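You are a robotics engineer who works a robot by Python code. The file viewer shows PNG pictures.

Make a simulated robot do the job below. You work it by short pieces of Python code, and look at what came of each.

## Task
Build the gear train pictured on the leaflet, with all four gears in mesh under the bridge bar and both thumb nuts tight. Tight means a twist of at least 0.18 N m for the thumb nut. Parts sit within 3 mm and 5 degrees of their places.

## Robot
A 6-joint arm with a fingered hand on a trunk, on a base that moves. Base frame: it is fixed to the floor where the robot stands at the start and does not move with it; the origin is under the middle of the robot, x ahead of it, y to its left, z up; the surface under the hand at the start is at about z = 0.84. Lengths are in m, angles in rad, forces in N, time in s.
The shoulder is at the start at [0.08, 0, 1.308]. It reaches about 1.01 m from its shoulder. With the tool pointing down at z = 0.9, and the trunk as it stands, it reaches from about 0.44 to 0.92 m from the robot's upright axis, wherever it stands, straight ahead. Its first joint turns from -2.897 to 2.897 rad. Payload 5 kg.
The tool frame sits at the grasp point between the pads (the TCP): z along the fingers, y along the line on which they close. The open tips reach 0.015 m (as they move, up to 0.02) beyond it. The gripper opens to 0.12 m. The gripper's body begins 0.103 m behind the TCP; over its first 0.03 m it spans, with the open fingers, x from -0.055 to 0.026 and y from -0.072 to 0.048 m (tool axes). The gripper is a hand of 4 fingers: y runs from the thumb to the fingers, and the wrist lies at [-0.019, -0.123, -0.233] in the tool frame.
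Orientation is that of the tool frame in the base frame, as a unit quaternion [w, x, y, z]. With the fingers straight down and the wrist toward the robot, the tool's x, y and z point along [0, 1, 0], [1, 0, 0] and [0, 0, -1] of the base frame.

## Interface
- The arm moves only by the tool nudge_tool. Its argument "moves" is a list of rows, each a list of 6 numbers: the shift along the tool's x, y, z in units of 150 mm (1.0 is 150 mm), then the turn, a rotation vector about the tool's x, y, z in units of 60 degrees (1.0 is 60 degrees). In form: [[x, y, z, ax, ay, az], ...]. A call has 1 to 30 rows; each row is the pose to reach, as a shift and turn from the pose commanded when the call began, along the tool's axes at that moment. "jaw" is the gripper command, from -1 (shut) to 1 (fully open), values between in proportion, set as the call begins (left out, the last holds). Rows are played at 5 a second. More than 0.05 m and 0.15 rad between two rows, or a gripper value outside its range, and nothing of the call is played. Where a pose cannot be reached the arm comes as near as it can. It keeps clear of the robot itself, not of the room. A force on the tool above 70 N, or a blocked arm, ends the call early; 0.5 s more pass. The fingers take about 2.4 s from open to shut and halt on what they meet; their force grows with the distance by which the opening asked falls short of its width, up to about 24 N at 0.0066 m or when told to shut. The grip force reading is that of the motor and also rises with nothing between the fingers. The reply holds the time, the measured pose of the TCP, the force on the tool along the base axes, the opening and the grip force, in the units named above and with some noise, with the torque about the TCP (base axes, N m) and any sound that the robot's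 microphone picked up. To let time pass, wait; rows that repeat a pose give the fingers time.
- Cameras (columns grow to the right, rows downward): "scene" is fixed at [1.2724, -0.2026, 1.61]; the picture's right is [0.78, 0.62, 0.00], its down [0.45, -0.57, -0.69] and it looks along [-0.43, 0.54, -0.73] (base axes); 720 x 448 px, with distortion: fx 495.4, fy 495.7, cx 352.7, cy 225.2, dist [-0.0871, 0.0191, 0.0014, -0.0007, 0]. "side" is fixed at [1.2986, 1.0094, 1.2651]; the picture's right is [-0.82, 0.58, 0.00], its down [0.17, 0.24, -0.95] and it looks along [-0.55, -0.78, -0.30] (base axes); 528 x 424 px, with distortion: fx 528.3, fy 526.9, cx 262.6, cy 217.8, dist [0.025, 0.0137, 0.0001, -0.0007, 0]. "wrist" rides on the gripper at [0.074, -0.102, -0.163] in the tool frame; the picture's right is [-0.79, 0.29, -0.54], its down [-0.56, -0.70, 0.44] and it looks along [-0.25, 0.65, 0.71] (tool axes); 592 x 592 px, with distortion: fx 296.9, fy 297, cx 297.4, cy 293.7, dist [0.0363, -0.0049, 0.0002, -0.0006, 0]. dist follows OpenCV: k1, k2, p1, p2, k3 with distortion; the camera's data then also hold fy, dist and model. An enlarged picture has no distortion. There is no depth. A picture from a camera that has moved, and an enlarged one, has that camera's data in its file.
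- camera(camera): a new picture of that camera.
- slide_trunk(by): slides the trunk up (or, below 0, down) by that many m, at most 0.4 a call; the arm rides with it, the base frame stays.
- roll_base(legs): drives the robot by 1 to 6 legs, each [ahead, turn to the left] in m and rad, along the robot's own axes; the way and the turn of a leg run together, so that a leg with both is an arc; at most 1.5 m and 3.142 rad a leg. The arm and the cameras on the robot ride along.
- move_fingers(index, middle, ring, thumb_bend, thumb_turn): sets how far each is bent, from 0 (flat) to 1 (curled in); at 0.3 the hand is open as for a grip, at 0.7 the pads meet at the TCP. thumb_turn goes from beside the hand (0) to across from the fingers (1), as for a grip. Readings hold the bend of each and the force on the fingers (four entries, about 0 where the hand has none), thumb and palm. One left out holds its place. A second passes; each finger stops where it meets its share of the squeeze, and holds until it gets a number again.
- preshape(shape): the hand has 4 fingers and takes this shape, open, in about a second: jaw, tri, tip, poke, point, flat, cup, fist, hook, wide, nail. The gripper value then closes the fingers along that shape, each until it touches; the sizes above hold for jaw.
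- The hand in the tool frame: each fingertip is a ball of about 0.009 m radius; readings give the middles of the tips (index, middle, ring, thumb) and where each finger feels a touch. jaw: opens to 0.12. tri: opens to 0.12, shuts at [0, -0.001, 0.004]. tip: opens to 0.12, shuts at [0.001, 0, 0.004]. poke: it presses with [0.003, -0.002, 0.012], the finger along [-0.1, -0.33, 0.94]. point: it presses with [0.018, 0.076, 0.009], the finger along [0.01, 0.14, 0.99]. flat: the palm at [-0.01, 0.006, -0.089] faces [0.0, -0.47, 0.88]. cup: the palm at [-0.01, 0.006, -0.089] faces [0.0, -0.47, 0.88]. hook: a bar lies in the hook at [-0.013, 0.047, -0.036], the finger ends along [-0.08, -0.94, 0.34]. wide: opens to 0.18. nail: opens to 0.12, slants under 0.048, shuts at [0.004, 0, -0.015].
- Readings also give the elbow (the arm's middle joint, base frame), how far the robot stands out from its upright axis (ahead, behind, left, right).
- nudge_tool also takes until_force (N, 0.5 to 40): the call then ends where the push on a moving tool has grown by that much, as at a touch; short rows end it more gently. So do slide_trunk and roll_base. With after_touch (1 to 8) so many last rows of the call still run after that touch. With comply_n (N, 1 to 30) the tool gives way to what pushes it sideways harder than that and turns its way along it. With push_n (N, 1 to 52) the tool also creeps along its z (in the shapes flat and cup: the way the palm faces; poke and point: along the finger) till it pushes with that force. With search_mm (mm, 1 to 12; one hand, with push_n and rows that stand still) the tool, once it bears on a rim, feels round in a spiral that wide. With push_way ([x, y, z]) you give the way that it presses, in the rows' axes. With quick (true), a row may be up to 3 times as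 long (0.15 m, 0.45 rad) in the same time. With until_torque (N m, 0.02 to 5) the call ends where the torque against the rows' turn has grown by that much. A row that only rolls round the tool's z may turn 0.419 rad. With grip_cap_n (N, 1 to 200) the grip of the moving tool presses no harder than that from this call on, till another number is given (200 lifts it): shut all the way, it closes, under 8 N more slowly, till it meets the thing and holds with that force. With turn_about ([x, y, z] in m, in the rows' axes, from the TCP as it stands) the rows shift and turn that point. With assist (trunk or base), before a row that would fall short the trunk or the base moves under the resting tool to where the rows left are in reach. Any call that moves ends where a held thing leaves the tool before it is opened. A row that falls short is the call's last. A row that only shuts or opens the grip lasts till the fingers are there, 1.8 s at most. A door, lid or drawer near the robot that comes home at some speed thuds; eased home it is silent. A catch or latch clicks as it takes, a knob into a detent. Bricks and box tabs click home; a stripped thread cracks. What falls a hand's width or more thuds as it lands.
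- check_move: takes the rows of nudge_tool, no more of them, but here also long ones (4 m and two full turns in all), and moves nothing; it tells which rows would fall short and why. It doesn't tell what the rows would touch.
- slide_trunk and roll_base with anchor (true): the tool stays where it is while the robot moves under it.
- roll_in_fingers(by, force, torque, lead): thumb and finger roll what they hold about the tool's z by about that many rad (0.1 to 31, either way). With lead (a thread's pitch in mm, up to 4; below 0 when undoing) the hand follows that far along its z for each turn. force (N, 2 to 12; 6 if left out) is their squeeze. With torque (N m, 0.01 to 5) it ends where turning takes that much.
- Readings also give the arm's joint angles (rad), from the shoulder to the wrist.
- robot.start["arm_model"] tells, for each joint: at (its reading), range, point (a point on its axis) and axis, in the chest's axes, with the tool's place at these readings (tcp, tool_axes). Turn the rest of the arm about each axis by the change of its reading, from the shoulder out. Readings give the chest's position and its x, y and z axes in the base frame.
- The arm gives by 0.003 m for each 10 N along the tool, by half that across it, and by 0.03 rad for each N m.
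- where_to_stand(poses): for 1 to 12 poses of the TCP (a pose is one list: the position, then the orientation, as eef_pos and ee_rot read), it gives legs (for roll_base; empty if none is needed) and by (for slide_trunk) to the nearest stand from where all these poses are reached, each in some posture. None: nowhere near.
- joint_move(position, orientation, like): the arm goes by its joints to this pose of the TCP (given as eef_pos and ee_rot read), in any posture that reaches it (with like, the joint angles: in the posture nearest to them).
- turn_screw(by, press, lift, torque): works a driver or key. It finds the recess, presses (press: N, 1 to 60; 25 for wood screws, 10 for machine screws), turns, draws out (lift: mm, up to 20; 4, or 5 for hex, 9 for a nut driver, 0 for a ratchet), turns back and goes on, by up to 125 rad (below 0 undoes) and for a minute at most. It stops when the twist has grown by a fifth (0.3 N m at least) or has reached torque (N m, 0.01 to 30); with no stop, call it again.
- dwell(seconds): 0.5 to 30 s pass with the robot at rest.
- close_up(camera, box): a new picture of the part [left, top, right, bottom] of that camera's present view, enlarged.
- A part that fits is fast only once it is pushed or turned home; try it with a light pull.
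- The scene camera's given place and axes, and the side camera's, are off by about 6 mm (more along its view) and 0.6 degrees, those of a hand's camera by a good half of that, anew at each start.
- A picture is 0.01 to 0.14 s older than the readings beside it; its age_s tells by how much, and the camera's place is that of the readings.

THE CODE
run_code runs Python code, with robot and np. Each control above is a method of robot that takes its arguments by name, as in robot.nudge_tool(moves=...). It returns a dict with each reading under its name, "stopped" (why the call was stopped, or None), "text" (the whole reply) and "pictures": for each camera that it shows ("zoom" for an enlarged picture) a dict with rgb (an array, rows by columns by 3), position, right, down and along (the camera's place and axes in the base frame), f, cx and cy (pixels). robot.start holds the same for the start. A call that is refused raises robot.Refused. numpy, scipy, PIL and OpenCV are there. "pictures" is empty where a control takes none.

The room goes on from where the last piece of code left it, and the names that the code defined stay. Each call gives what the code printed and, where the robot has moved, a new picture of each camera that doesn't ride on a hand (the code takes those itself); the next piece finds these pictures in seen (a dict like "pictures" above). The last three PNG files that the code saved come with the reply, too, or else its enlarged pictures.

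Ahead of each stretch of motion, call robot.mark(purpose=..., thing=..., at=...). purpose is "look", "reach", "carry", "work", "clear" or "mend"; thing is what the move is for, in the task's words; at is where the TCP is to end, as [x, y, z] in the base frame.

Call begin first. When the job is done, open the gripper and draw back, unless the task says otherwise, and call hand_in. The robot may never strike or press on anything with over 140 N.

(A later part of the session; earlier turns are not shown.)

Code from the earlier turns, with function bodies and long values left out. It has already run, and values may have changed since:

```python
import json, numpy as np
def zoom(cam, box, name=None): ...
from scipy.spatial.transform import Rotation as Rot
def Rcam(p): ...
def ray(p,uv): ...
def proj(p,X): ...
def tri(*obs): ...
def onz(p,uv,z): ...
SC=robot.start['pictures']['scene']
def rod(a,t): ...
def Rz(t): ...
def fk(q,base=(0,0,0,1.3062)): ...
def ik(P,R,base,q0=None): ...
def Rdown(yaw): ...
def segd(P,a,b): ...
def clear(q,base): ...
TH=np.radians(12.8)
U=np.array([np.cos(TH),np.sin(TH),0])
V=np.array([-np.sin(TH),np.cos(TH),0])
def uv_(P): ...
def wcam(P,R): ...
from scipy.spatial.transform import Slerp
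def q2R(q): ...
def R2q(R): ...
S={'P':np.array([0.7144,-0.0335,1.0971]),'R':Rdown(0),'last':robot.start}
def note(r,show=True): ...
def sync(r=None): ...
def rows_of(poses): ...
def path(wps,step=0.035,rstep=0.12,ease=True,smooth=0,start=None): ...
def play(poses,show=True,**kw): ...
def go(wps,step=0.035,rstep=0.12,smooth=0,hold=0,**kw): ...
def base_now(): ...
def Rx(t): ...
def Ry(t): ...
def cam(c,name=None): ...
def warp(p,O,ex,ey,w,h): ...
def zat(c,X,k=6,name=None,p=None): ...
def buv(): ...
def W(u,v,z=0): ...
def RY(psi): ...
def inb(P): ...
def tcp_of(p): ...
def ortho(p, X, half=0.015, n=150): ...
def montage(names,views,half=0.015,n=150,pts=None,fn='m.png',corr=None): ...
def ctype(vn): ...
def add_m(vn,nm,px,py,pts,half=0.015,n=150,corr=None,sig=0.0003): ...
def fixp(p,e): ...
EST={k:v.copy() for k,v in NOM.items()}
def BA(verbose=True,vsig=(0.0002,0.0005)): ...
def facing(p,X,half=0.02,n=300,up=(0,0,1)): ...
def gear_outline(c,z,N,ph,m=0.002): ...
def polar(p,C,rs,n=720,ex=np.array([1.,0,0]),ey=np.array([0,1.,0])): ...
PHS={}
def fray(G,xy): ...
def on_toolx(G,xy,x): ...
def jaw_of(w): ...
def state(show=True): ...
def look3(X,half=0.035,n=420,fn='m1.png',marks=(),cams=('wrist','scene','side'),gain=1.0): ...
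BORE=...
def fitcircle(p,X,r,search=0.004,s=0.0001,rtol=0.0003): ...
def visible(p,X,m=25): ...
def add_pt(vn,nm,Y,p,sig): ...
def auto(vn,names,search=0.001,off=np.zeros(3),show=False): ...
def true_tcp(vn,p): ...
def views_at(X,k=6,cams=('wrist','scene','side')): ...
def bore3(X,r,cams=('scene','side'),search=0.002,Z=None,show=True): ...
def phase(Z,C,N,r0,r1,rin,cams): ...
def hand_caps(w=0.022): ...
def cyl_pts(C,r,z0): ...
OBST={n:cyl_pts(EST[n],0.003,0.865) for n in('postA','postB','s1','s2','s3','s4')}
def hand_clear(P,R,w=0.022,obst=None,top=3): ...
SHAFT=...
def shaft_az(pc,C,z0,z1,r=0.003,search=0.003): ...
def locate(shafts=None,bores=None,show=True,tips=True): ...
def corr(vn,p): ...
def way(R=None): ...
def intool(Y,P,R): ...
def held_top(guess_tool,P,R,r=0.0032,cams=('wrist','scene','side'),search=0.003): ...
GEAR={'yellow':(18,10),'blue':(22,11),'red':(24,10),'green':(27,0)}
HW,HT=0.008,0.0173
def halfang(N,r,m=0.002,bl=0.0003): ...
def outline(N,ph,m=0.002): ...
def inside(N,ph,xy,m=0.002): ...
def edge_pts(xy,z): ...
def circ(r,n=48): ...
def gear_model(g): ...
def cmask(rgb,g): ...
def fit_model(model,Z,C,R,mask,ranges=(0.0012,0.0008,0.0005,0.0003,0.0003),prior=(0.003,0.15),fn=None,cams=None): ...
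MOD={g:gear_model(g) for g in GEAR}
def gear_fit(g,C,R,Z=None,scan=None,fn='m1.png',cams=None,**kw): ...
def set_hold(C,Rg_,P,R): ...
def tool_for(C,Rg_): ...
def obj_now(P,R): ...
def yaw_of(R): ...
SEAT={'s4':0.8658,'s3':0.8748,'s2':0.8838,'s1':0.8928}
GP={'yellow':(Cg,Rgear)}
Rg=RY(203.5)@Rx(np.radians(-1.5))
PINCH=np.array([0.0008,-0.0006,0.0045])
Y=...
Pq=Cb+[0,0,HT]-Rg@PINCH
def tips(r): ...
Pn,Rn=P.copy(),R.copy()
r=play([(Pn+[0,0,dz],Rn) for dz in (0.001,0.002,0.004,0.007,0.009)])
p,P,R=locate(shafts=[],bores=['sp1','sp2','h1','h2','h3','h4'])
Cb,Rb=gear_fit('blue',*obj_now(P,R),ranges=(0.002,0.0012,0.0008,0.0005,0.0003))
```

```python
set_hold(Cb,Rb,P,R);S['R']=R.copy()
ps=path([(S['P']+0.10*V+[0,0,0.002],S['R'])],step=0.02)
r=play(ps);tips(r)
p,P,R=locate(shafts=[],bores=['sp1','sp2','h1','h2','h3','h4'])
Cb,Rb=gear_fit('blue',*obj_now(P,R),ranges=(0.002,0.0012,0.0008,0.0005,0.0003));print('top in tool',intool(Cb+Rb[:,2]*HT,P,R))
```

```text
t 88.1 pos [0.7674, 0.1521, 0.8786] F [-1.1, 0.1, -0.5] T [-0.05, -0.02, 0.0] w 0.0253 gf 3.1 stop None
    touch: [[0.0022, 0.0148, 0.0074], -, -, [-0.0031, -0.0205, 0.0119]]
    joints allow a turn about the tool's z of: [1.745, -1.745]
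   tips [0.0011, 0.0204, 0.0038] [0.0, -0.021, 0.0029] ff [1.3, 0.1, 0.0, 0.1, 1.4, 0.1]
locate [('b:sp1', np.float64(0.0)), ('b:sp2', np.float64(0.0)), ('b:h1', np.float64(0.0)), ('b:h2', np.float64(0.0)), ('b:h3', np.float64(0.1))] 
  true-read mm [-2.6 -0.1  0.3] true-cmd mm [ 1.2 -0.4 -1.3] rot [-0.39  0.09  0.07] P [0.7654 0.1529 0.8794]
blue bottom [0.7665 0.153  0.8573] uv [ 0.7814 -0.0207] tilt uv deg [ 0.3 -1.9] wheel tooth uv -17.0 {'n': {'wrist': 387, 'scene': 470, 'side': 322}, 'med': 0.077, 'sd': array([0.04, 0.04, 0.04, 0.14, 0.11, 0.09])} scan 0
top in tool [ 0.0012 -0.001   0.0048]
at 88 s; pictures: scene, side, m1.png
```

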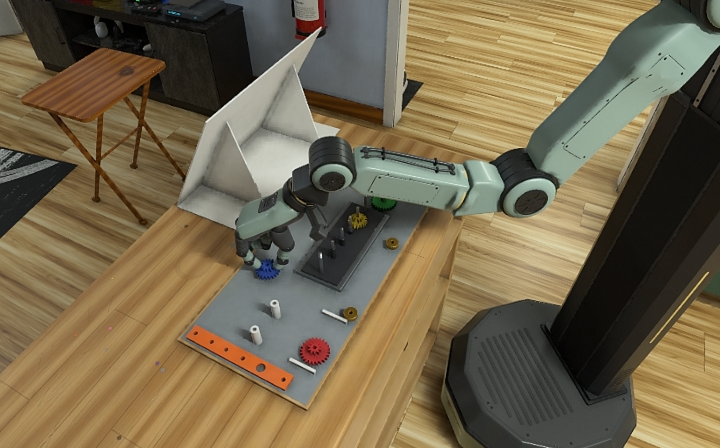

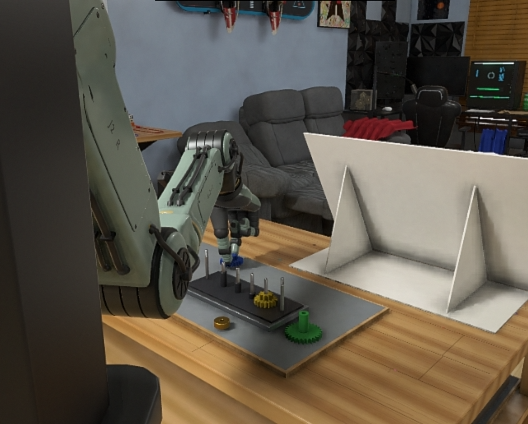

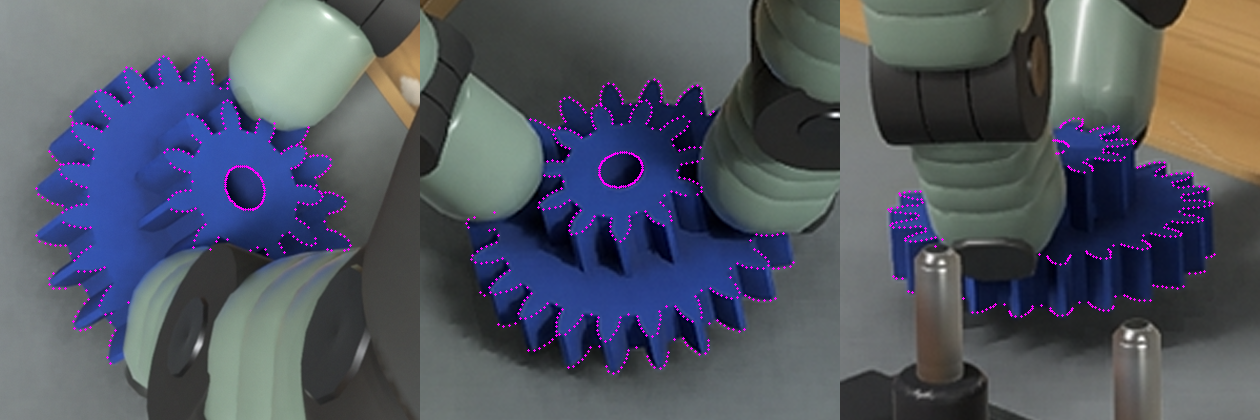

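```python
def mesh_yaw(g,prev,sh_prev,sh,near):
    Cp,Rp=GP[prev];thp=yaw_of(Rp)+PHS[prev,'pin'][1]-PHS[prev,'wheel'][1]
    d=EST[sh]-EST[sh_prev];al=np.arctan2(d[1],d[0]);pp=2*np.pi/GEAR[prev][1];pw=2*np.pi/GEAR[g][0]
    fp=((thp-al)/pp)%1;th=al+np.pi+(0.5-fp)*pw
    return near+((th-near+pw/2)%pw-pw/2)
set_hold(Cb,Rb,P,R);S['R']=R.copy()
GP['yellow']=gear_fit('yellow',*GP['yellow'],cams=['scene','side'],Z=views_at(GP['yellow'][0]+[0,0,0.01],cams=('scene','side')),fn='m2.png')
ya=yaw_of(Rb);yt=mesh_yaw('blue','yellow','s4','s3',ya);print('turn',np.degrees(yt-ya))
Rt=Rz(yt)
print(hand_clear(*tool_for(np.r_[EST['s3'][:2],SEAT['s3']],Rt),0.025),hand_clear(*tool_for(np.r_[EST['s3'][:2],SEAT['s3']],Rt),0.034))
wp=[tool_for(W(0.79,0.04,0.905),Rz(ya)),tool_for(W(0.83,0.11,0.925),Rt),tool_for(np.r_[EST['s3'][:2],0.924],Rt),tool_for(np.r_[EST['s3'][:2],0.9145],Rt)]
ps=path(wp,step=0.022,smooth=1.0)
print(len(ps),min(hand_clear(P_,R_,0.025)[0] for P_,R_ in ps),[np.r_[uv_(obj_now(*a)[0]),obj_now(*a)[0][2]].round(3).tolist() for a in ps])
r=play(ps+[ps[-1]]);tips(r)
SHAFT['s4']=(0.893,0.908)
p,P,R=locate(shafts=['postA','s1','s2'],bores=['sp1','sp2','nut1','nut2','h1','green'])
Cb,Rb=gear_fit('blue',*obj_now(P,R));print('top in tool',intool(Cb+Rb[:,2]*HT,P,R),'off mm',((Cb-EST['s3'])*1000).round(2),'yaw err',np.degrees(yaw_of(Rb)-yt))
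```

```text
yellow bottom [0.8265 0.3561 0.8659] uv [0.8848 0.1641] tilt uv deg [-0.  0.] wheel tooth uv -25.1 {'n': {'scene': 402, 'side': 413}, 'med': 0.138, 'sd': array([0.04, 0.06, 0.03, 0.18, 0.13, 0.14])} scan 0
turn -3.0095181344312985
[(np.float64(5.6), 's3', 'th1'), (np.float64(9.3), 's3', 'idx1'), (np.float64(13.4), 's3', 'mid1')] [(np.float64(10.1), 's3', 'th1'), (np.float64(13.4), 's3', 'mid1'), (np.float64(13.8), 's3', 'idx1')]
12 (np.float64(15.9), 's3', 'th1') [[0.782, -0.011, 0.866], [0.784, 0.006, 0.879], [0.787, 0.022, 0.891], [0.792, 0.039, 0.902], [0.8, 0.057, 0.91], [0.81, 0.075, 0.915], [0.82, 0.093, 0.92], [0.833, 0.108, 0.924], [0.851, 0.118, 0.925], [0.87, 0.126, 0.923], [0.883, 0.132, 0.921], [0.884, 0.132, 0.915]]
t 90.2 pos [0.7785, 0.2676, 0.9388] F [0.7, -0.7, 0.2] T [0.01, -0.04, 0.02] w 0.0126 gf 0.0 stop stopped in row 9: the held thing left the tool; the commanded pose is now the measured one
    joints allow a turn about the tool's z of: [1.396, -1.745]
    stopped in row 9: the held thing left the tool; the commanded pose is now the measured one
   tips [0.0015, 0.0157, 0.0049] [0.0006, -0.0165, 0.0039] ff [0.0, 0.0, 0.0, 0.0, 0.1, 0.1]
locate [('a:postA', np.float64(0.1)), ('a:s1', np.float64(0.0)), ('t:s1', np.float64(0.1)), ('a:s2', np.float64(0.0)), ('t:s2', np.float64(0.1)), ('b:sp1', np.float64(0.0)), ('b:h1', np.float64(0.1))] 
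  true-read mm [ 0.2 -0.2  0.7] true-cmd mm [-0.8  2.4  1.1] rot [-0.07  0.01  0.06] P [0.7777 0.27   0.9399]
blue bottom [0.7799 0.2683 0.9173] uv [0.82   0.0889] tilt uv deg [-1.1  3.9] wheel tooth uv -15.9 {'n': {'wrist': 28, 'scene': 0, 'side': 0}, 'med': 0.071, 'sd': array([1.33, 0.81, 2.27, 1.66, 2.4 , 1.75])} scan 0
top in tool [ 0.0012 -0.0012  0.0053] off mm [-53.16 -56.4    6.71] yaw err 4.033141314657315
at 90 s; pictures: scene, side, m2.png, m1.png
```

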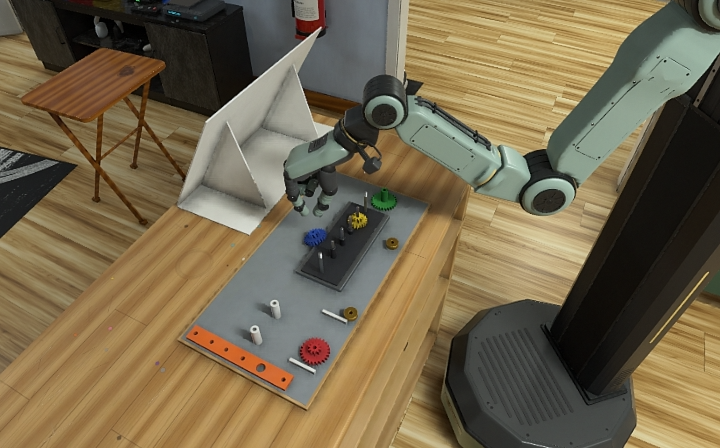

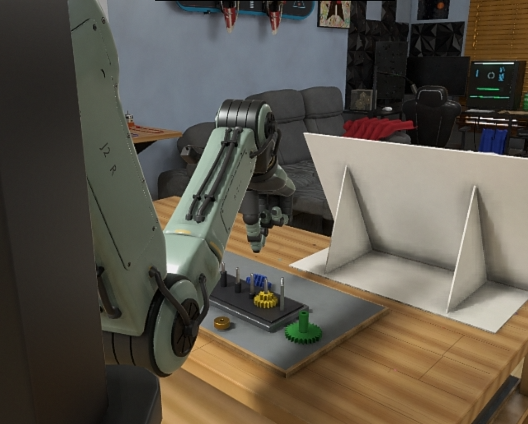

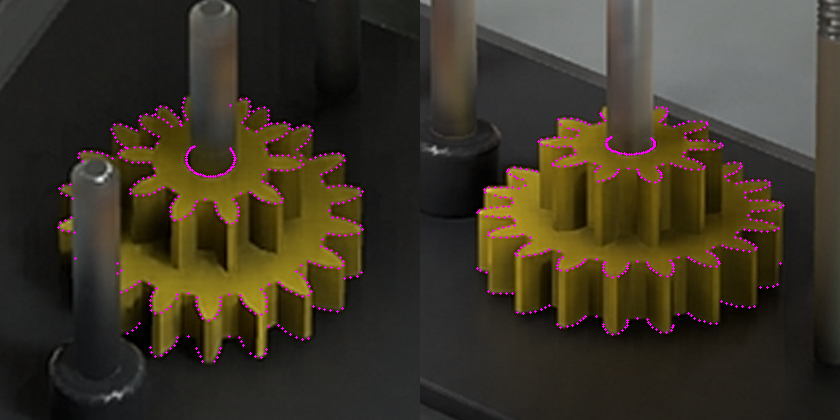

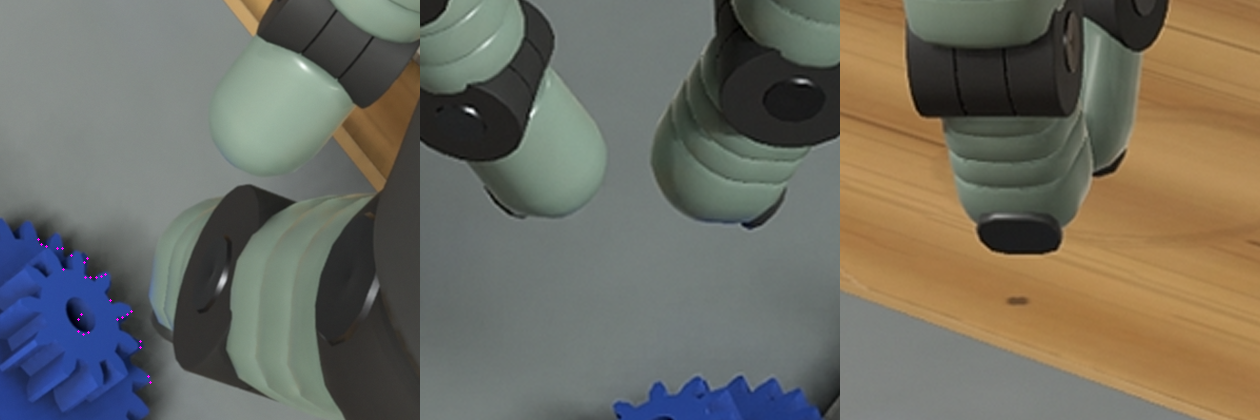

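```python
pw=cam('wrist','w.png')
X0=onz(corr('scene',SC),(315,237),0.866);print(X0,uv_(X0))
G=look3(X0,half=0.05,n=430,fn='m2.png',gain=1.2)
```

```text
[0.7852 0.2692 0.866 ] [0.8253 0.0886]
at 90 s; pictures: w.png, m2.png
```

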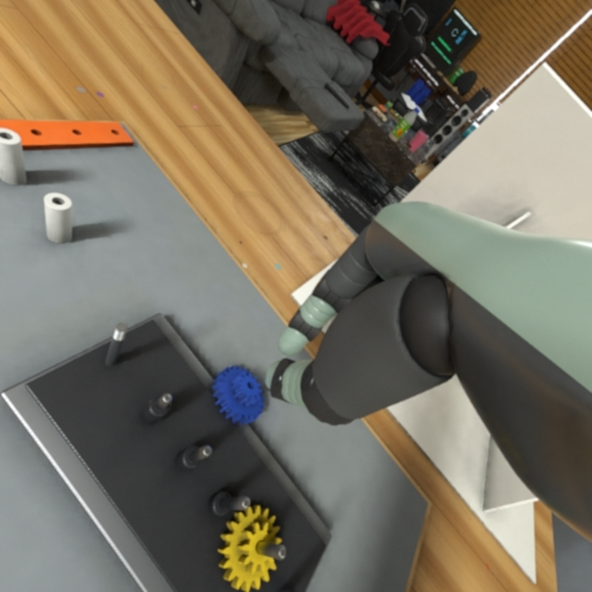

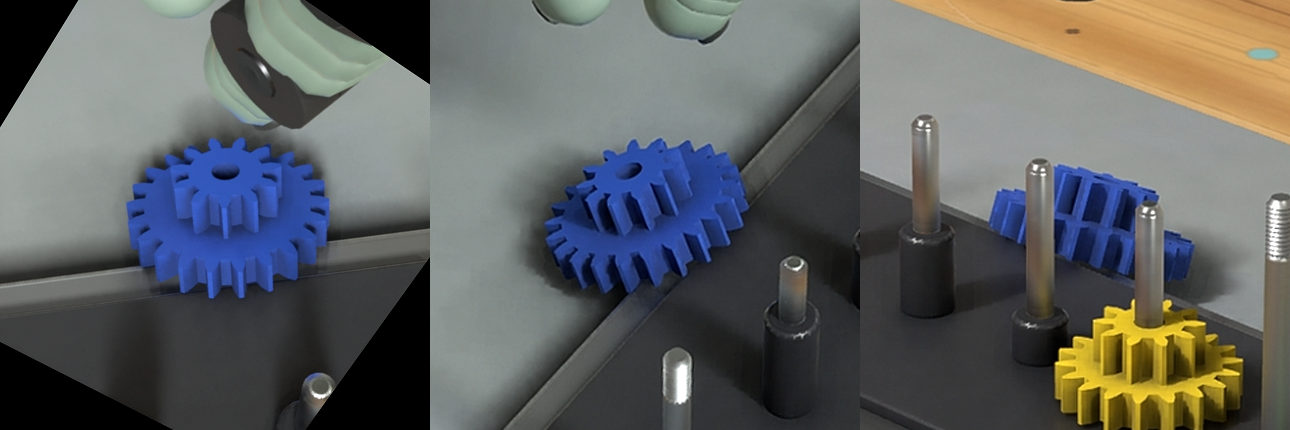

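```python
def gpt(G,c,xy):
    pc,(O,a,b),_=G[c];return pc,proj(pc,O+a*xy[0]+b*xy[1])[0]
top,res=tri(gpt(G,'wrist',(226,173)),gpt(G,'scene',(198,170)));print(top,uv_(top),res)
Rti=Rot.from_rotvec(-V*np.radians(21)).as_matrix()
Z=views_at(top-[0,0,0.008])
best=[]
for a in np.arange(0,32.7,4.1):
    R0=Rti@Rz(np.radians(a));o=fit_model(MOD['blue'],Z,top-R0[:,2]*HT,R0,lambda im:cmask(im,'blue'),prior=(0.001,0.15));best.append((sum(o[2]['n'].values())/(o[2]['med']+0.03),a,o))
o=max(best,key=lambda x:x[0])[2]
Cb,Rb=gear_fit('blue',o[0],o[1],Z=Z)
for xy in [(5,288),(140,270),(330,240),(425,230)]: print('base edge',uv_(onz(*gpt(G,'wrist',xy),0.861)))
for xy in [(90,420),(325,150),(425,45)]: print('base edge',uv_(onz(*gpt(G,'scene',xy),0.861)))
mid=Cb+Rb[:,2]*0.004;print('mid',mid,uv_(mid))
for k in range(22):
    d=Rb@np.array([np.cos((k+0.5)*2*np.pi/22),np.sin((k+0.5)*2*np.pi/22),0]);a=np.degrees(np.arctan2(d[1],d[0])-TH)%360
    if 235<a<300: print('gap',round(a,1),d)
```

```text
[0.7778 0.2714 0.8735] [0.8186 0.0923] [0.0003, 0.0003]
blue bottom [0.7842 0.2724 0.8579] uv [0.8251 0.0919] tilt uv deg [-21.7   0.7] wheel tooth uv -2.8 {'n': {'wrist': 443, 'scene': 449, 'side': 380}, 'med': 0.092, 'sd': array([0.04, 0.04, 0.04, 0.14, 0.1 , 0.08])} scan 0
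base edge [0.8334 0.0383]
base edge [0.8341 0.0695]
base edge [0.8341 0.1146]
base edge [0.8353 0.1372]
base edge [0.8333 0.0247]
base edge [0.8336 0.1241]
base edge [0.8355 0.167 ]
mid [0.7827 0.2721 0.8616] [0.8236 0.092 ]
gap 236.6 [-0.3448 -0.9151 -0.2093]
gap 252.1 [-0.088  -0.9898 -0.1119]
gap 267.3 [ 0.176  -0.9844 -0.0055]
gap 282.5 [ 0.4256 -0.8992  0.1014]
gap 298.0 [ 0.6408 -0.7412  0.2   ]
at 90 s; pictures: m1.png
```

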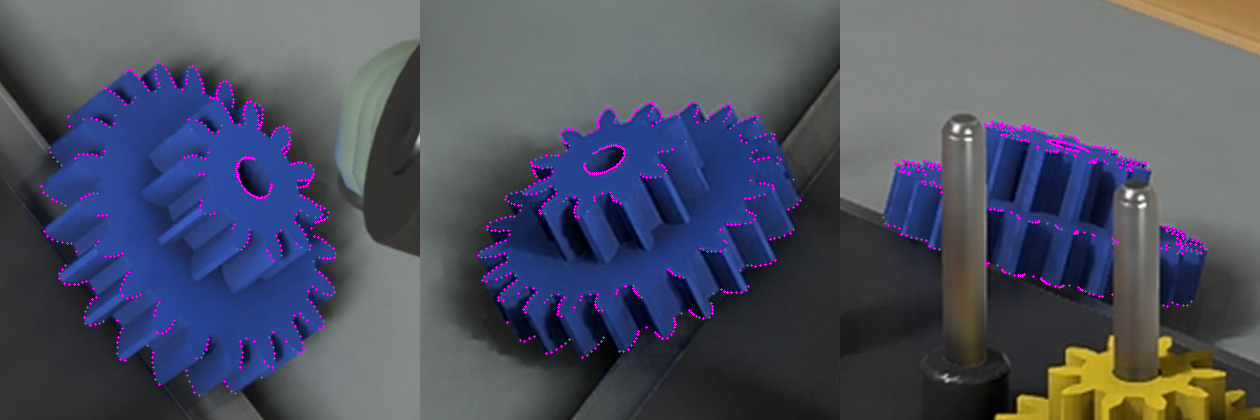

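```python
S['P'],S['R']=P.copy()-[0,0,0.001],R.copy()
Rg=RY(268.2)@Rx(np.radians(-1.5));PINCH=np.array([0.0002,-0.0017,0.0042])
mid=Cb+Rb[:,2]*0.0045-0.001*U
Pq=mid-Rg@PINCH
robot.mark(purpose='mend',thing='blue gear',at=Pq.tolist())
ps=path([(Pq+[0,0,0.055],Rg)],step=0.012,rstep=0.14)
ps=ps[:-1]+path([(Pq+[0,0,0.055],Rg),(Pq+[0,0,0.014],Rg)],step=0.014,start=ps[-2])
print(len(ps),min(hand_clear(P_,R_,0.058)[0] for P_,R_ in ps),ik(Pq,Rg,base_now(),S['last']['joint angles']),clear(ik(Pq,Rg,base_now(),S['last']['joint angles'])[0],base_now()))
r=play(ps+[ps[-1]],jaw=jaw_of(0.058));tips(r)
p,P,R=locate(shafts=['postA','s1','s2','s3'],bores=['sp1','sp2','nut1','nut2','h1','h2','h3','h4','red'])
print('mid in tool',intool(mid,P,R))
G=look3(mid+[0,0,0.005],half=0.055,gain=1.2)
```

```text
14 (np.float64(23.3), 's2', 'th1') (array([ 0.4961,  0.4576,  0.    ,  1.3949,  0.6484, -1.6385, -1.1999]), np.float64(7.506230977484044e-10)) 0.10559434497843519
t 93.8 pos [0.7832, 0.2698, 0.8791] F [-1.1, 0.4, -0.4] T [0.0, 0.01, -0.01] w 0.0557 gf 0.0 stop None
    joints allow a turn about the tool's z of: [2.793, -1.571]
   tips [0.0, 0.0378, 0.0055] [0.0, -0.0394, 0.003] ff [0.0, 0.0, 0.0, 0.0, 0.0, 0.0]
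locate [('a:postA', np.float64(0.0)), ('t:postA', np.float64(0.0)), ('a:s1', np.float64(0.2)), ('t:s1', np.float64(0.2)), ('a:s2', np.float64(0.0)), ('t:s2', np.float64(0.3)), ('a:s3', np.float64(0.0)), ('t:s3', np.float64(0.3)), ('b:sp1', np.float64(0.0)), ('b:sp2', np.float64(0.1)), ('b:nut1', np.float64(0.0)), ('b:h2', np.float64(0.1)), ('b:h3', np.float64(0.0)), ('b:red', np.float64(0.0))] 
  true-read mm [0.2 0.3 0.3] true-cmd mm [ 0.4 -1.5 -1. ] rot [-0.04 -0.32 -0.08] P [0.7821 0.2688 0.8793]
mid in tool [-0.     -0.0036  0.0172]
at 94 s; pictures: scene, side, m1.png
```

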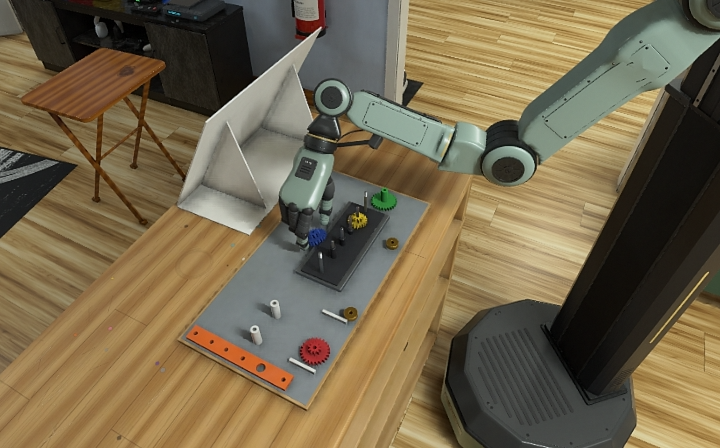

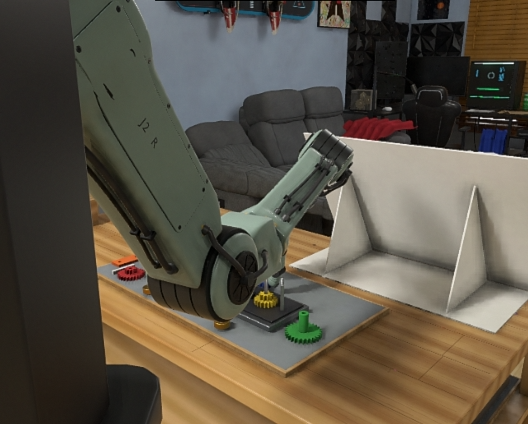

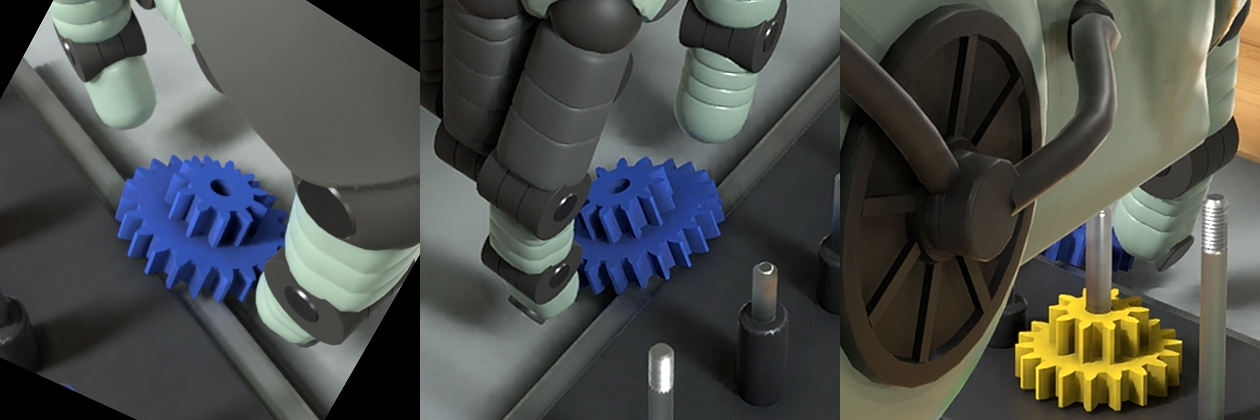

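```python
def anchor(P,R,zf=0.0):
    S['P']=np.r_[P[:2],S['P'][2]+zf*(P[2]-S['P'][2])];S['R']=R.copy()
anchor(P,R)
r=play([(Pq+[0,0,dz],Rg) for dz in (0.010,0.006,0.003,0.001,0.0)],until_force=4);tips(r)
p,P,R=locate(shafts=['postA','s1','s2','s3'],bores=['sp1','sp2','nut1','red'])
Cb,Rb=gear_fit('blue',Cb,Rb,cams=['wrist','scene'])
print('mid in tool',intool(Cb+Rb[:,2]*0.004,P,R))
```

```text
t 95.0 pos [0.7812, 0.2701, 0.8661] F [-0.4, 0.8, 0.6] T [-0.03, 0.02, 0.01] w 0.0557 gf 0.1 stop None
    joints allow a turn about the tool's z of: [2.967, -1.396]
   tips [0.0, 0.0378, 0.0055] [0.0, -0.0394, 0.003] ff [0.0, 0.0, 0.1, 0.0, 0.1, 0.0]
locate [('a:postA', np.float64(0.0)), ('t:postA', np.float64(0.0)), ('a:s1', np.float64(0.2)), ('t:s1', np.float64(0.2)), ('a:s2', np.float64(0.0)), ('t:s2', np.float64(0.2)), ('a:s3', np.float64(0.1)), ('t:s3', np.float64(0.2)), ('b:sp1', np.float64(0.1)), ('b:sp2', np.float64(0.1)), ('b:nut1', np.float64(0.1)), ('b:red', np.float64(0.1))] 
  true-read mm [ 0.2 -0.9 -0. ] true-cmd mm [-0.   0.3 -0.1] rot [ 0.03  0.4  -0.1 ] P [0.7817 0.2706 0.8662]
blue bottom [0.7842 0.2725 0.8578] uv [0.8251 0.092 ] tilt uv deg [-21.9   0.7] wheel tooth uv -2.8 {'n': {'wrist': 461, 'scene': 347}, 'med': 0.073, 'sd': array([0.04, 0.06, 0.05, 0.18, 0.15, 0.1 ])} scan 0
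mid in tool [ 0.0014 -0.0015  0.0046]
at 95 s; pictures: scene, side, m1.png
```

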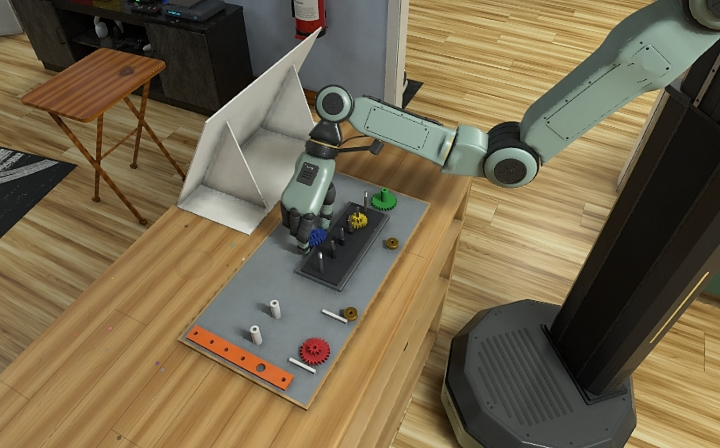

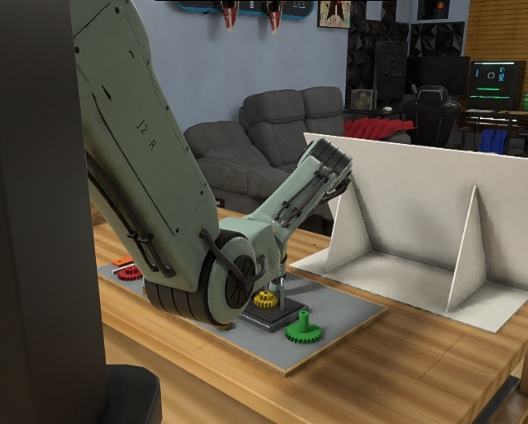

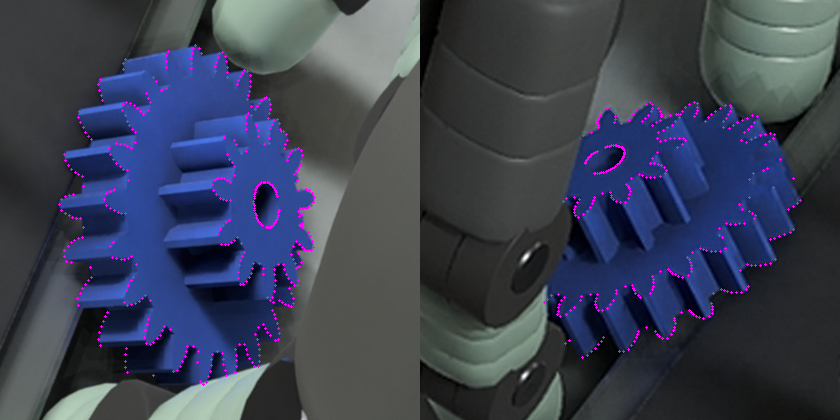

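```python
anchor(P,R,1.0);set_hold(Cb,Rb,P,R)
r=play([(S['P'],S['R'])]*3,jaw=-1,grip_cap_n=9);tips(r)
robot.mark(purpose='carry',thing='blue gear',at=[float(EST['s3'][0]),float(EST['s3'][1]),0.883])
Pn,Rn=S['P'].copy(),S['R'].copy()
r=play([(Pn+[0,0,dz],Rn) for dz in (0.003,0.009,0.015,0.018)]);tips(r)
p,P,R=locate(shafts=['postA','s1','s2','s3'],bores=['sp1','sp2','nut1','red'])
Cb,Rb=gear_fit('blue',*obj_now(P,R),cams=['wrist','scene'],ranges=(0.002,0.0012,0.0008,0.0005,0.0003))
print('mid in tool',intool(Cb+Rb[:,2]*0.004,P,R))
```

```text
t 96.5 pos [0.7813, 0.27, 0.8661] F [-0.6, -0.2, -0.4] T [-0.02, 0.0, -0.02] w 0.044 gf 8.7 stop None
    mean force: [-0.01, -0.11, -0.13]
    touch: [[0.0007, 0.023, 0.0044], -, -, [-0.0005, -0.0229, 0.004]]
    joints allow a turn about the tool's z of: [2.967, -1.396]
   tips [0.0003, 0.0295, 0.0045] [-0.0001, -0.0303, 0.0033] ff [7.8, 0.1, 0.0, 0.0, 7.7, 0.0]
t 97.6 pos [0.7812, 0.2689, 0.8828] F [-0.6, -0.4, 1.2] T [-0.03, -0.04, 0.03] w 0.044 gf 9.0 stop None
    touch: [[-0.0004, 0.0237, 0.0036], -, -, [0.0002, -0.0231, 0.0037]]
    joints allow a turn about the tool's z of: [2.793, -1.047]
   tips [0.0003, 0.0295, 0.0045] [-0.0001, -0.0303, 0.0033] ff [7.8, 0.1, 0.0, 0.0, 7.8, 0.0]
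locate [('a:postA', np.float64(0.0)), ('t:postA', np.float64(0.1)), ('a:s1', np.float64(0.2)), ('t:s1', np.float64(0.2)), ('a:s2', np.float64(0.0)), ('t:s2', np.float64(0.2)), ('a:s3', np.float64(0.0)), ('t:s3', np.float64(0.3)), ('b:sp1', np.float64(0.0)), ('b:sp2', np.float64(0.1)), ('b:nut1', np.float64(0.0)), ('b:red', np.float64(0.0))] 
  true-read mm [ 1.2 -0.1  0.3] true-cmd mm [ 0.2 -1.5 -1.3] rot [-0.03  0.07  0.02] P [0.7819 0.269  0.8828]
blue bottom [0.7842 0.2703 0.8747] uv [0.8246 0.0899] tilt uv deg [-21.9   0.6] wheel tooth uv -2.2 {'n': {'wrist': 394, 'scene': 340}, 'med': 0.072, 'sd': array([0.05, 0.07, 0.05, 0.2 , 0.17, 0.11])} scan 0
mid in tool [ 0.001  -0.0009  0.0044]
at 98 s; pictures: scene, side, m1.png
```

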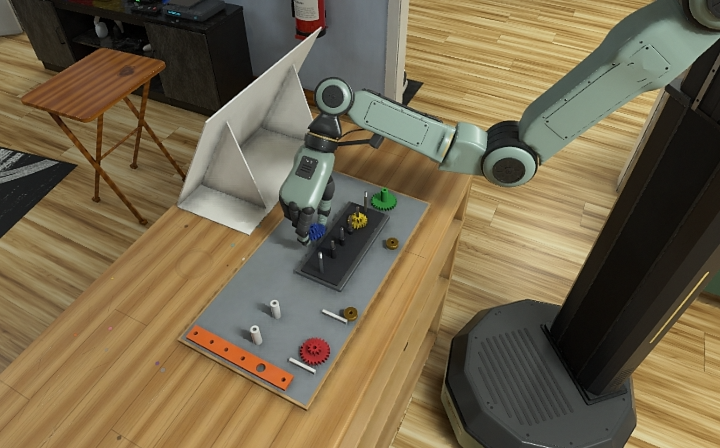

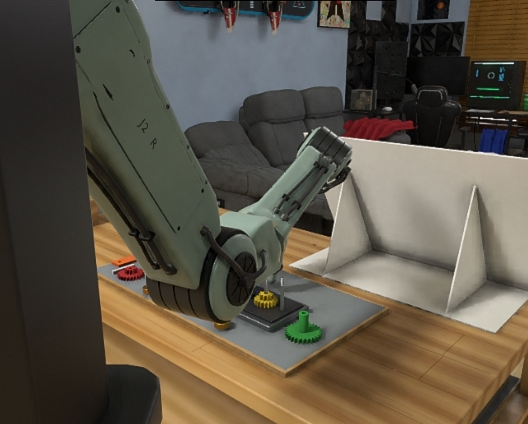

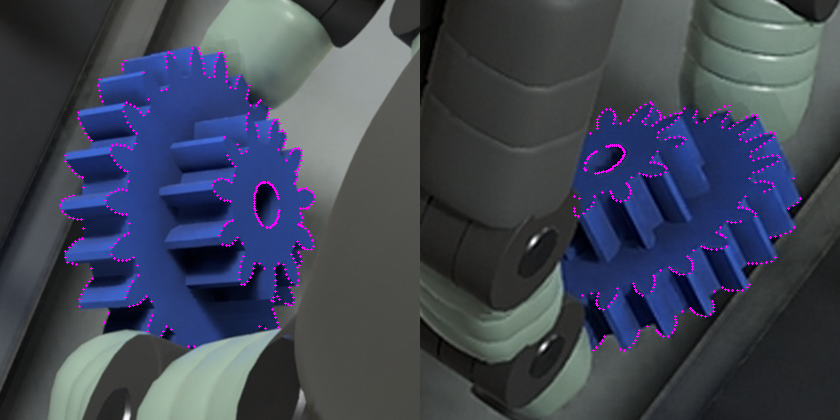

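```python
set_hold(Cb,Rb,P,R);anchor(P,R)
for n in ('s1','s2','s3'): OBST[n+'c']=cyl_pts(np.r_[EST[n][:2],SEAT[n]],0.006,0.865)
OBST['yw']=cyl_pts(np.r_[EST['s4'][:2],0.8738],0.020,0.867)
ya=yaw_of(Rb)
for psi in (180,195,210):
    yt=mesh_yaw('blue','yellow','s4','s3',ya+np.radians(psi-268.2));T=tool_for(np.r_[EST['s3'][:2],SEAT['s3']+0.002],Rz(yt))
    print(round(268.2+np.degrees(yt-ya),1),hand_clear(*T,0.054,top=5),ik(*T,base_now(),S['last']['joint angles'])[0])
```

```text
184.9 [(np.float64(1.9), 's3', 'mid2'), (np.float64(2.0), 's3', 'mid1'), (np.float64(2.9), 's3', 'mid0'), (np.float64(13.2), 'yw', 'th1'), (np.float64(17.4), 's2', 'mid1')] [ 0.0305  0.1563  0.      1.8649 -0.6503 -1.5796  0.3051]
201.3 [(np.float64(1.9), 's3', 'mid2'), (np.float64(2.0), 's3', 'mid1'), (np.float64(2.9), 's3', 'mid0'), (np.float64(6.9), 'yw', 'th1'), (np.float64(17.3), 's2', 'mid1')] [ 0.0906  0.0773  0.      1.9651 -0.4771 -1.431   0.0322]
217.6 [(np.float64(-1.0), 'yw', 'th1'), (np.float64(1.9), 's3', 'mid2'), (np.float64(2.0), 's3', 'mid1'), (np.float64(2.9), 's3', 'mid0'), (np.float64(12.2), 's2', 'idx2')] [ 0.183   0.023   0.      2.0294 -0.2389 -1.3218 -0.2914]
at 98 s; pictures: none, as the robot has not moved
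```

```python
yt=mesh_yaw('blue','yellow','s4','s3',ya+np.radians(200-268.2));Rt=Rz(yt)
sl=Slerp([0,1],Rot.from_matrix(np.array([Rb,Rt])))
wp=[tool_for(np.r_[Cb[:2]+0.004*V[:2],0.917],sl(0.35).as_matrix()),tool_for(np.r_[0.4*Cb[:2]+0.6*EST['s3'][:2],0.926],sl(0.75).as_matrix()),tool_for(np.r_[EST['s3'][:2],0.923],Rt),tool_for(np.r_[EST['s3'][:2],0.9145],Rt)]
ps=path(wp,step=0.014,rstep=0.12,smooth=0.8)
def gear_clear(g,C,R,obst):
    X=MOD[g][0][::5];Xw=C+X@R.T;return min((round(np.linalg.norm(Xw[:,None]-OBST[n][None],axis=2).min()*1000,1),n) for n in obst)
print(len(ps),min(hand_clear(P_,R_,0.046)[0] for P_,R_ in ps),min(gear_clear('blue',*obj_now(*a),['s1','s2','s3','s4','postB']) for a in ps))
r=play(ps+[ps[-1]]);tips(r)
p,P,R=locate(shafts=['postA','s1','s2'],bores=['sp1','sp2','nut1','nut2','h1','green'])
Cb,Rb=gear_fit('blue',*obj_now(P,R));print('mid in tool',intool(Cb+Rb[:,2]*0.004,P,R),'off mm',((Cb-EST['s3'])*1000).round(2),'yaw err',np.degrees(yaw_of(Rb)-yt))
```

```text
13 (np.float64(7.7), 's3', 'th1') (np.float64(7.8), 's4')
t 100.5 pos [0.8323, 0.3251, 0.9233] F [0.4, -0.3, -0.6] T [-0.02, -0.01, 0.02] w 0.0439 gf 9.4 stop None
    touch: [[-0.0005, 0.0244, 0.0032], -, -, [0.0002, -0.0227, 0.0036]]
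    joints allow a turn about the tool's z of: [1.396, -1.222]
   tips [0.0003, 0.0295, 0.0045] [-0.0002, -0.03, 0.0033] ff [8.1, 0.1, 0.0, 0.0, 7.8, 0.1]
locate [('a:postA', np.float64(0.0)), ('t:postA', np.float64(0.0)), ('a:s1', np.float64(0.0)), ('t:s1', np.float64(0.3)), ('a:s2', np.float64(0.0)), ('t:s2', np.float64(0.1)), ('b:nut2', np.float64(0.1)), ('b:green', np.float64(0.1))] 
  true-read mm [-0.1  0.2  0.2] true-cmd mm [-2.3  2.6  1.3] rot [ 0.27 -0.16  0.43] P [0.8305 0.3262 0.9243]
blue bottom [0.831  0.3274 0.916 ] uv [0.8829 0.1351] tilt uv deg [-0.1 -0.7] wheel tooth uv -68.6 {'n': {'wrist': 381, 'scene': 525, 'side': 300}, 'med': 0.074, 'sd': array([0.05, 0.04, 0.03, 0.13, 0.12, 0.1 ])} scan 0
mid in tool [ 0.0011 -0.0011  0.0042] off mm [-2.07  2.61  5.43] yaw err 0.5411323891582016
at 100 s; pictures: scene, side, m1.png
```

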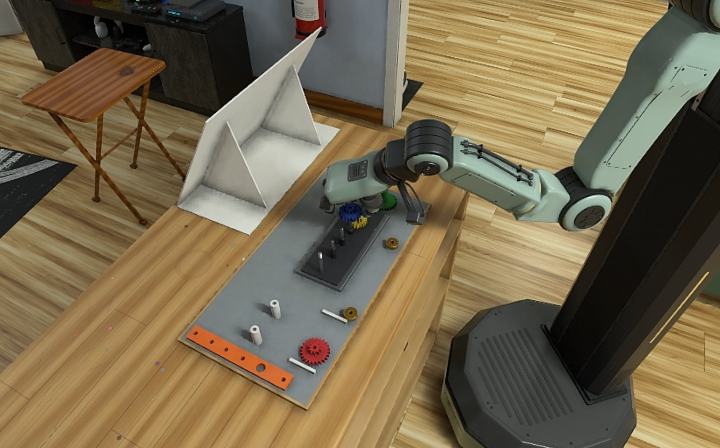

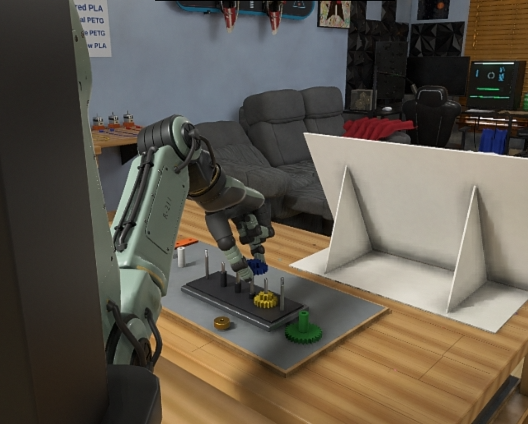

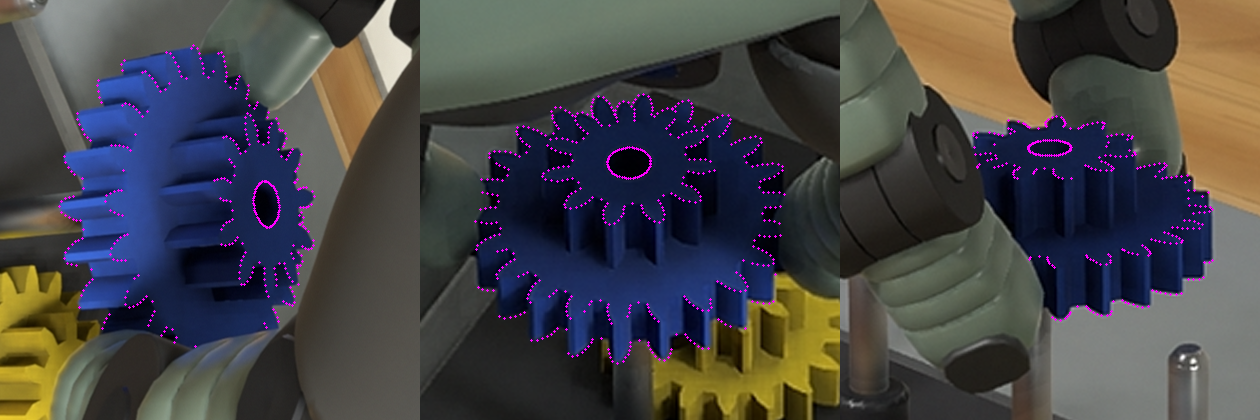

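```python
set_hold(Cb,Rb,P,R);anchor(P,R,0.7)
r=play([tool_for(np.r_[EST['s3'][:2],z],Rt) for z in (0.9145,0.9132,0.9128)]);tips(r)
p,P,R=locate(shafts=['postA','s1','s2'],bores=['nut2','green'])
Cb,Rb=gear_fit('blue',*obj_now(P,R));print('mid in tool',intool(Cb+Rb[:,2]*0.004,P,R),'off mm',((Cb-EST['s3'])*1000).round(2),'yaw err',np.degrees(yaw_of(Rb)-yt))
```

```text
t 101.3 pos [0.8348, 0.3223, 0.9211] F [-0.2, 0.3, -0.7] T [0.02, 0.0, 0.03] w 0.0439 gf 9.0 stop None
    touch: [[0.0001, 0.0237, 0.0035], -, -, [-0.0007, -0.023, 0.0044]]
    joints allow a turn about the tool's z of: [1.396, -1.396]
   tips [0.0003, 0.0295, 0.0045] [-0.0002, -0.03, 0.0033] ff [8.0, 0.1, 0.0, 0.0, 7.8, 0.0]
locate [('a:postA', np.float64(0.0)), ('t:postA', np.float64(0.1)), ('a:s1', np.float64(0.0)), ('t:s1', np.float64(0.3)), ('a:s2', np.float64(0.0)), ('t:s2', np.float64(0.1)), ('b:nut2', np.float64(0.0)), ('b:green', np.float64(0.1))] 
  true-read mm [-1.3  0.7 -0.2] true-cmd mm [ 1.3 -0.4 -0.3] rot [ 0.04  0.16 -0.03] P [0.8339 0.3233 0.9208]
blue bottom [0.8343 0.3244 0.9123] uv [0.8855 0.1315] tilt uv deg [0.  0.1] wheel tooth uv -69.1 {'n': {'wrist': 383, 'scene': 513, 'side': 292}, 'med': 0.073, 'sd': array([0.05, 0.04, 0.03, 0.13, 0.12, 0.1 ])} scan 0
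mid in tool [ 0.0011 -0.0011  0.0043] off mm [ 1.29 -0.37  1.78] yaw err 0.026383174740681893
at 101 s; pictures: scene, side, m1.png
```

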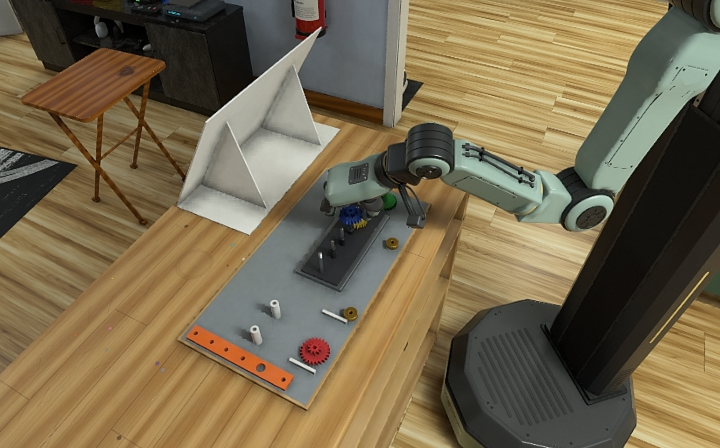

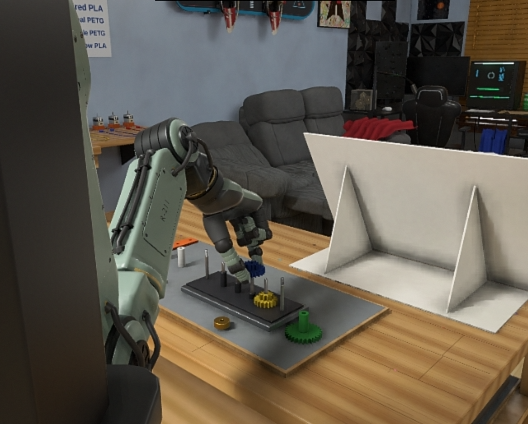

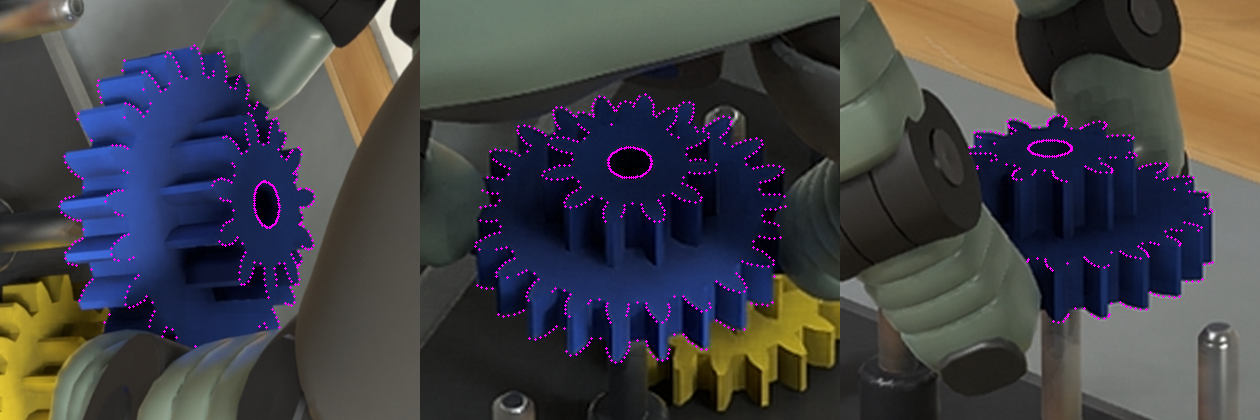

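```python
set_hold(Cb,Rb,P,R);S['P']=S['P']+0.85*(P-S['P']);S['R']=R.copy()
zs=[0.9122,0.911,0.9095,0.9075,0.905,0.901,0.896,0.891,0.887,0.8845,0.883,0.8815,0.880,0.878,0.8765]
r=play([tool_for(np.r_[EST['s3'][:2],z],Rt) for z in zs],until_force=5);tips(r)
p,P,R=locate(shafts=['postA','s1','s2'],bores=['nut2','green'])
Cb,Rb=gear_fit('blue',*obj_now(P,R));print('mid in tool',intool(Cb+Rb[:,2]*0.004,P,R),'off mm',((Cb-EST['s3'])*1000).round(2),'yaw err',np.degrees(yaw_of(Rb)-yt))
```

```text
t 104.7 pos [0.8346, 0.3227, 0.884] F [-0.1, -0.2, -0.7] T [0.0, -0.02, 0.04] w 0.0437 gf 9.1 stop None
    touch: [[0.0002, 0.0242, 0.0033], -, -, [-0.0016, -0.0227, 0.0045]]
    joints allow a turn about the tool's z of: [1.396, -1.571]
   tips [0.0003, 0.0295, 0.0045] [-0.0002, -0.03, 0.0033] ff [9.0, 0.0, 0.0, 0.0, 8.5, 0.0]
locate [('a:postA', np.float64(0.0)), ('t:postA', np.float64(0.1)), ('a:s1', np.float64(0.0)), ('a:s2', np.float64(0.0)), ('t:s2', np.float64(0.1)), ('b:nut2', np.float64(0.0)), ('b:green', np.float64(0.1))] 
  true-read mm [-2.  -1.5 -0. ] true-cmd mm [ 0.2  0.4 -0.4] rot [-0.14 -0.05  0.03] P [0.8329 0.324  0.8845]
blue bottom [0.8331 0.3253 0.8762] uv [0.8844 0.1326] tilt uv deg [-0.1  0. ] wheel tooth uv -69.0 {'n': {'wrist': 354, 'scene': 418, 'side': 246}, 'med': 0.074, 'sd': array([0.05, 0.05, 0.04, 0.15, 0.13, 0.12])} scan 0
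mid in tool [ 0.0008 -0.001   0.0043] off mm [ -0.     0.51 -34.34] yaw err 0.15116371135372195
at 105 s; pictures: scene, side, m1.png
```

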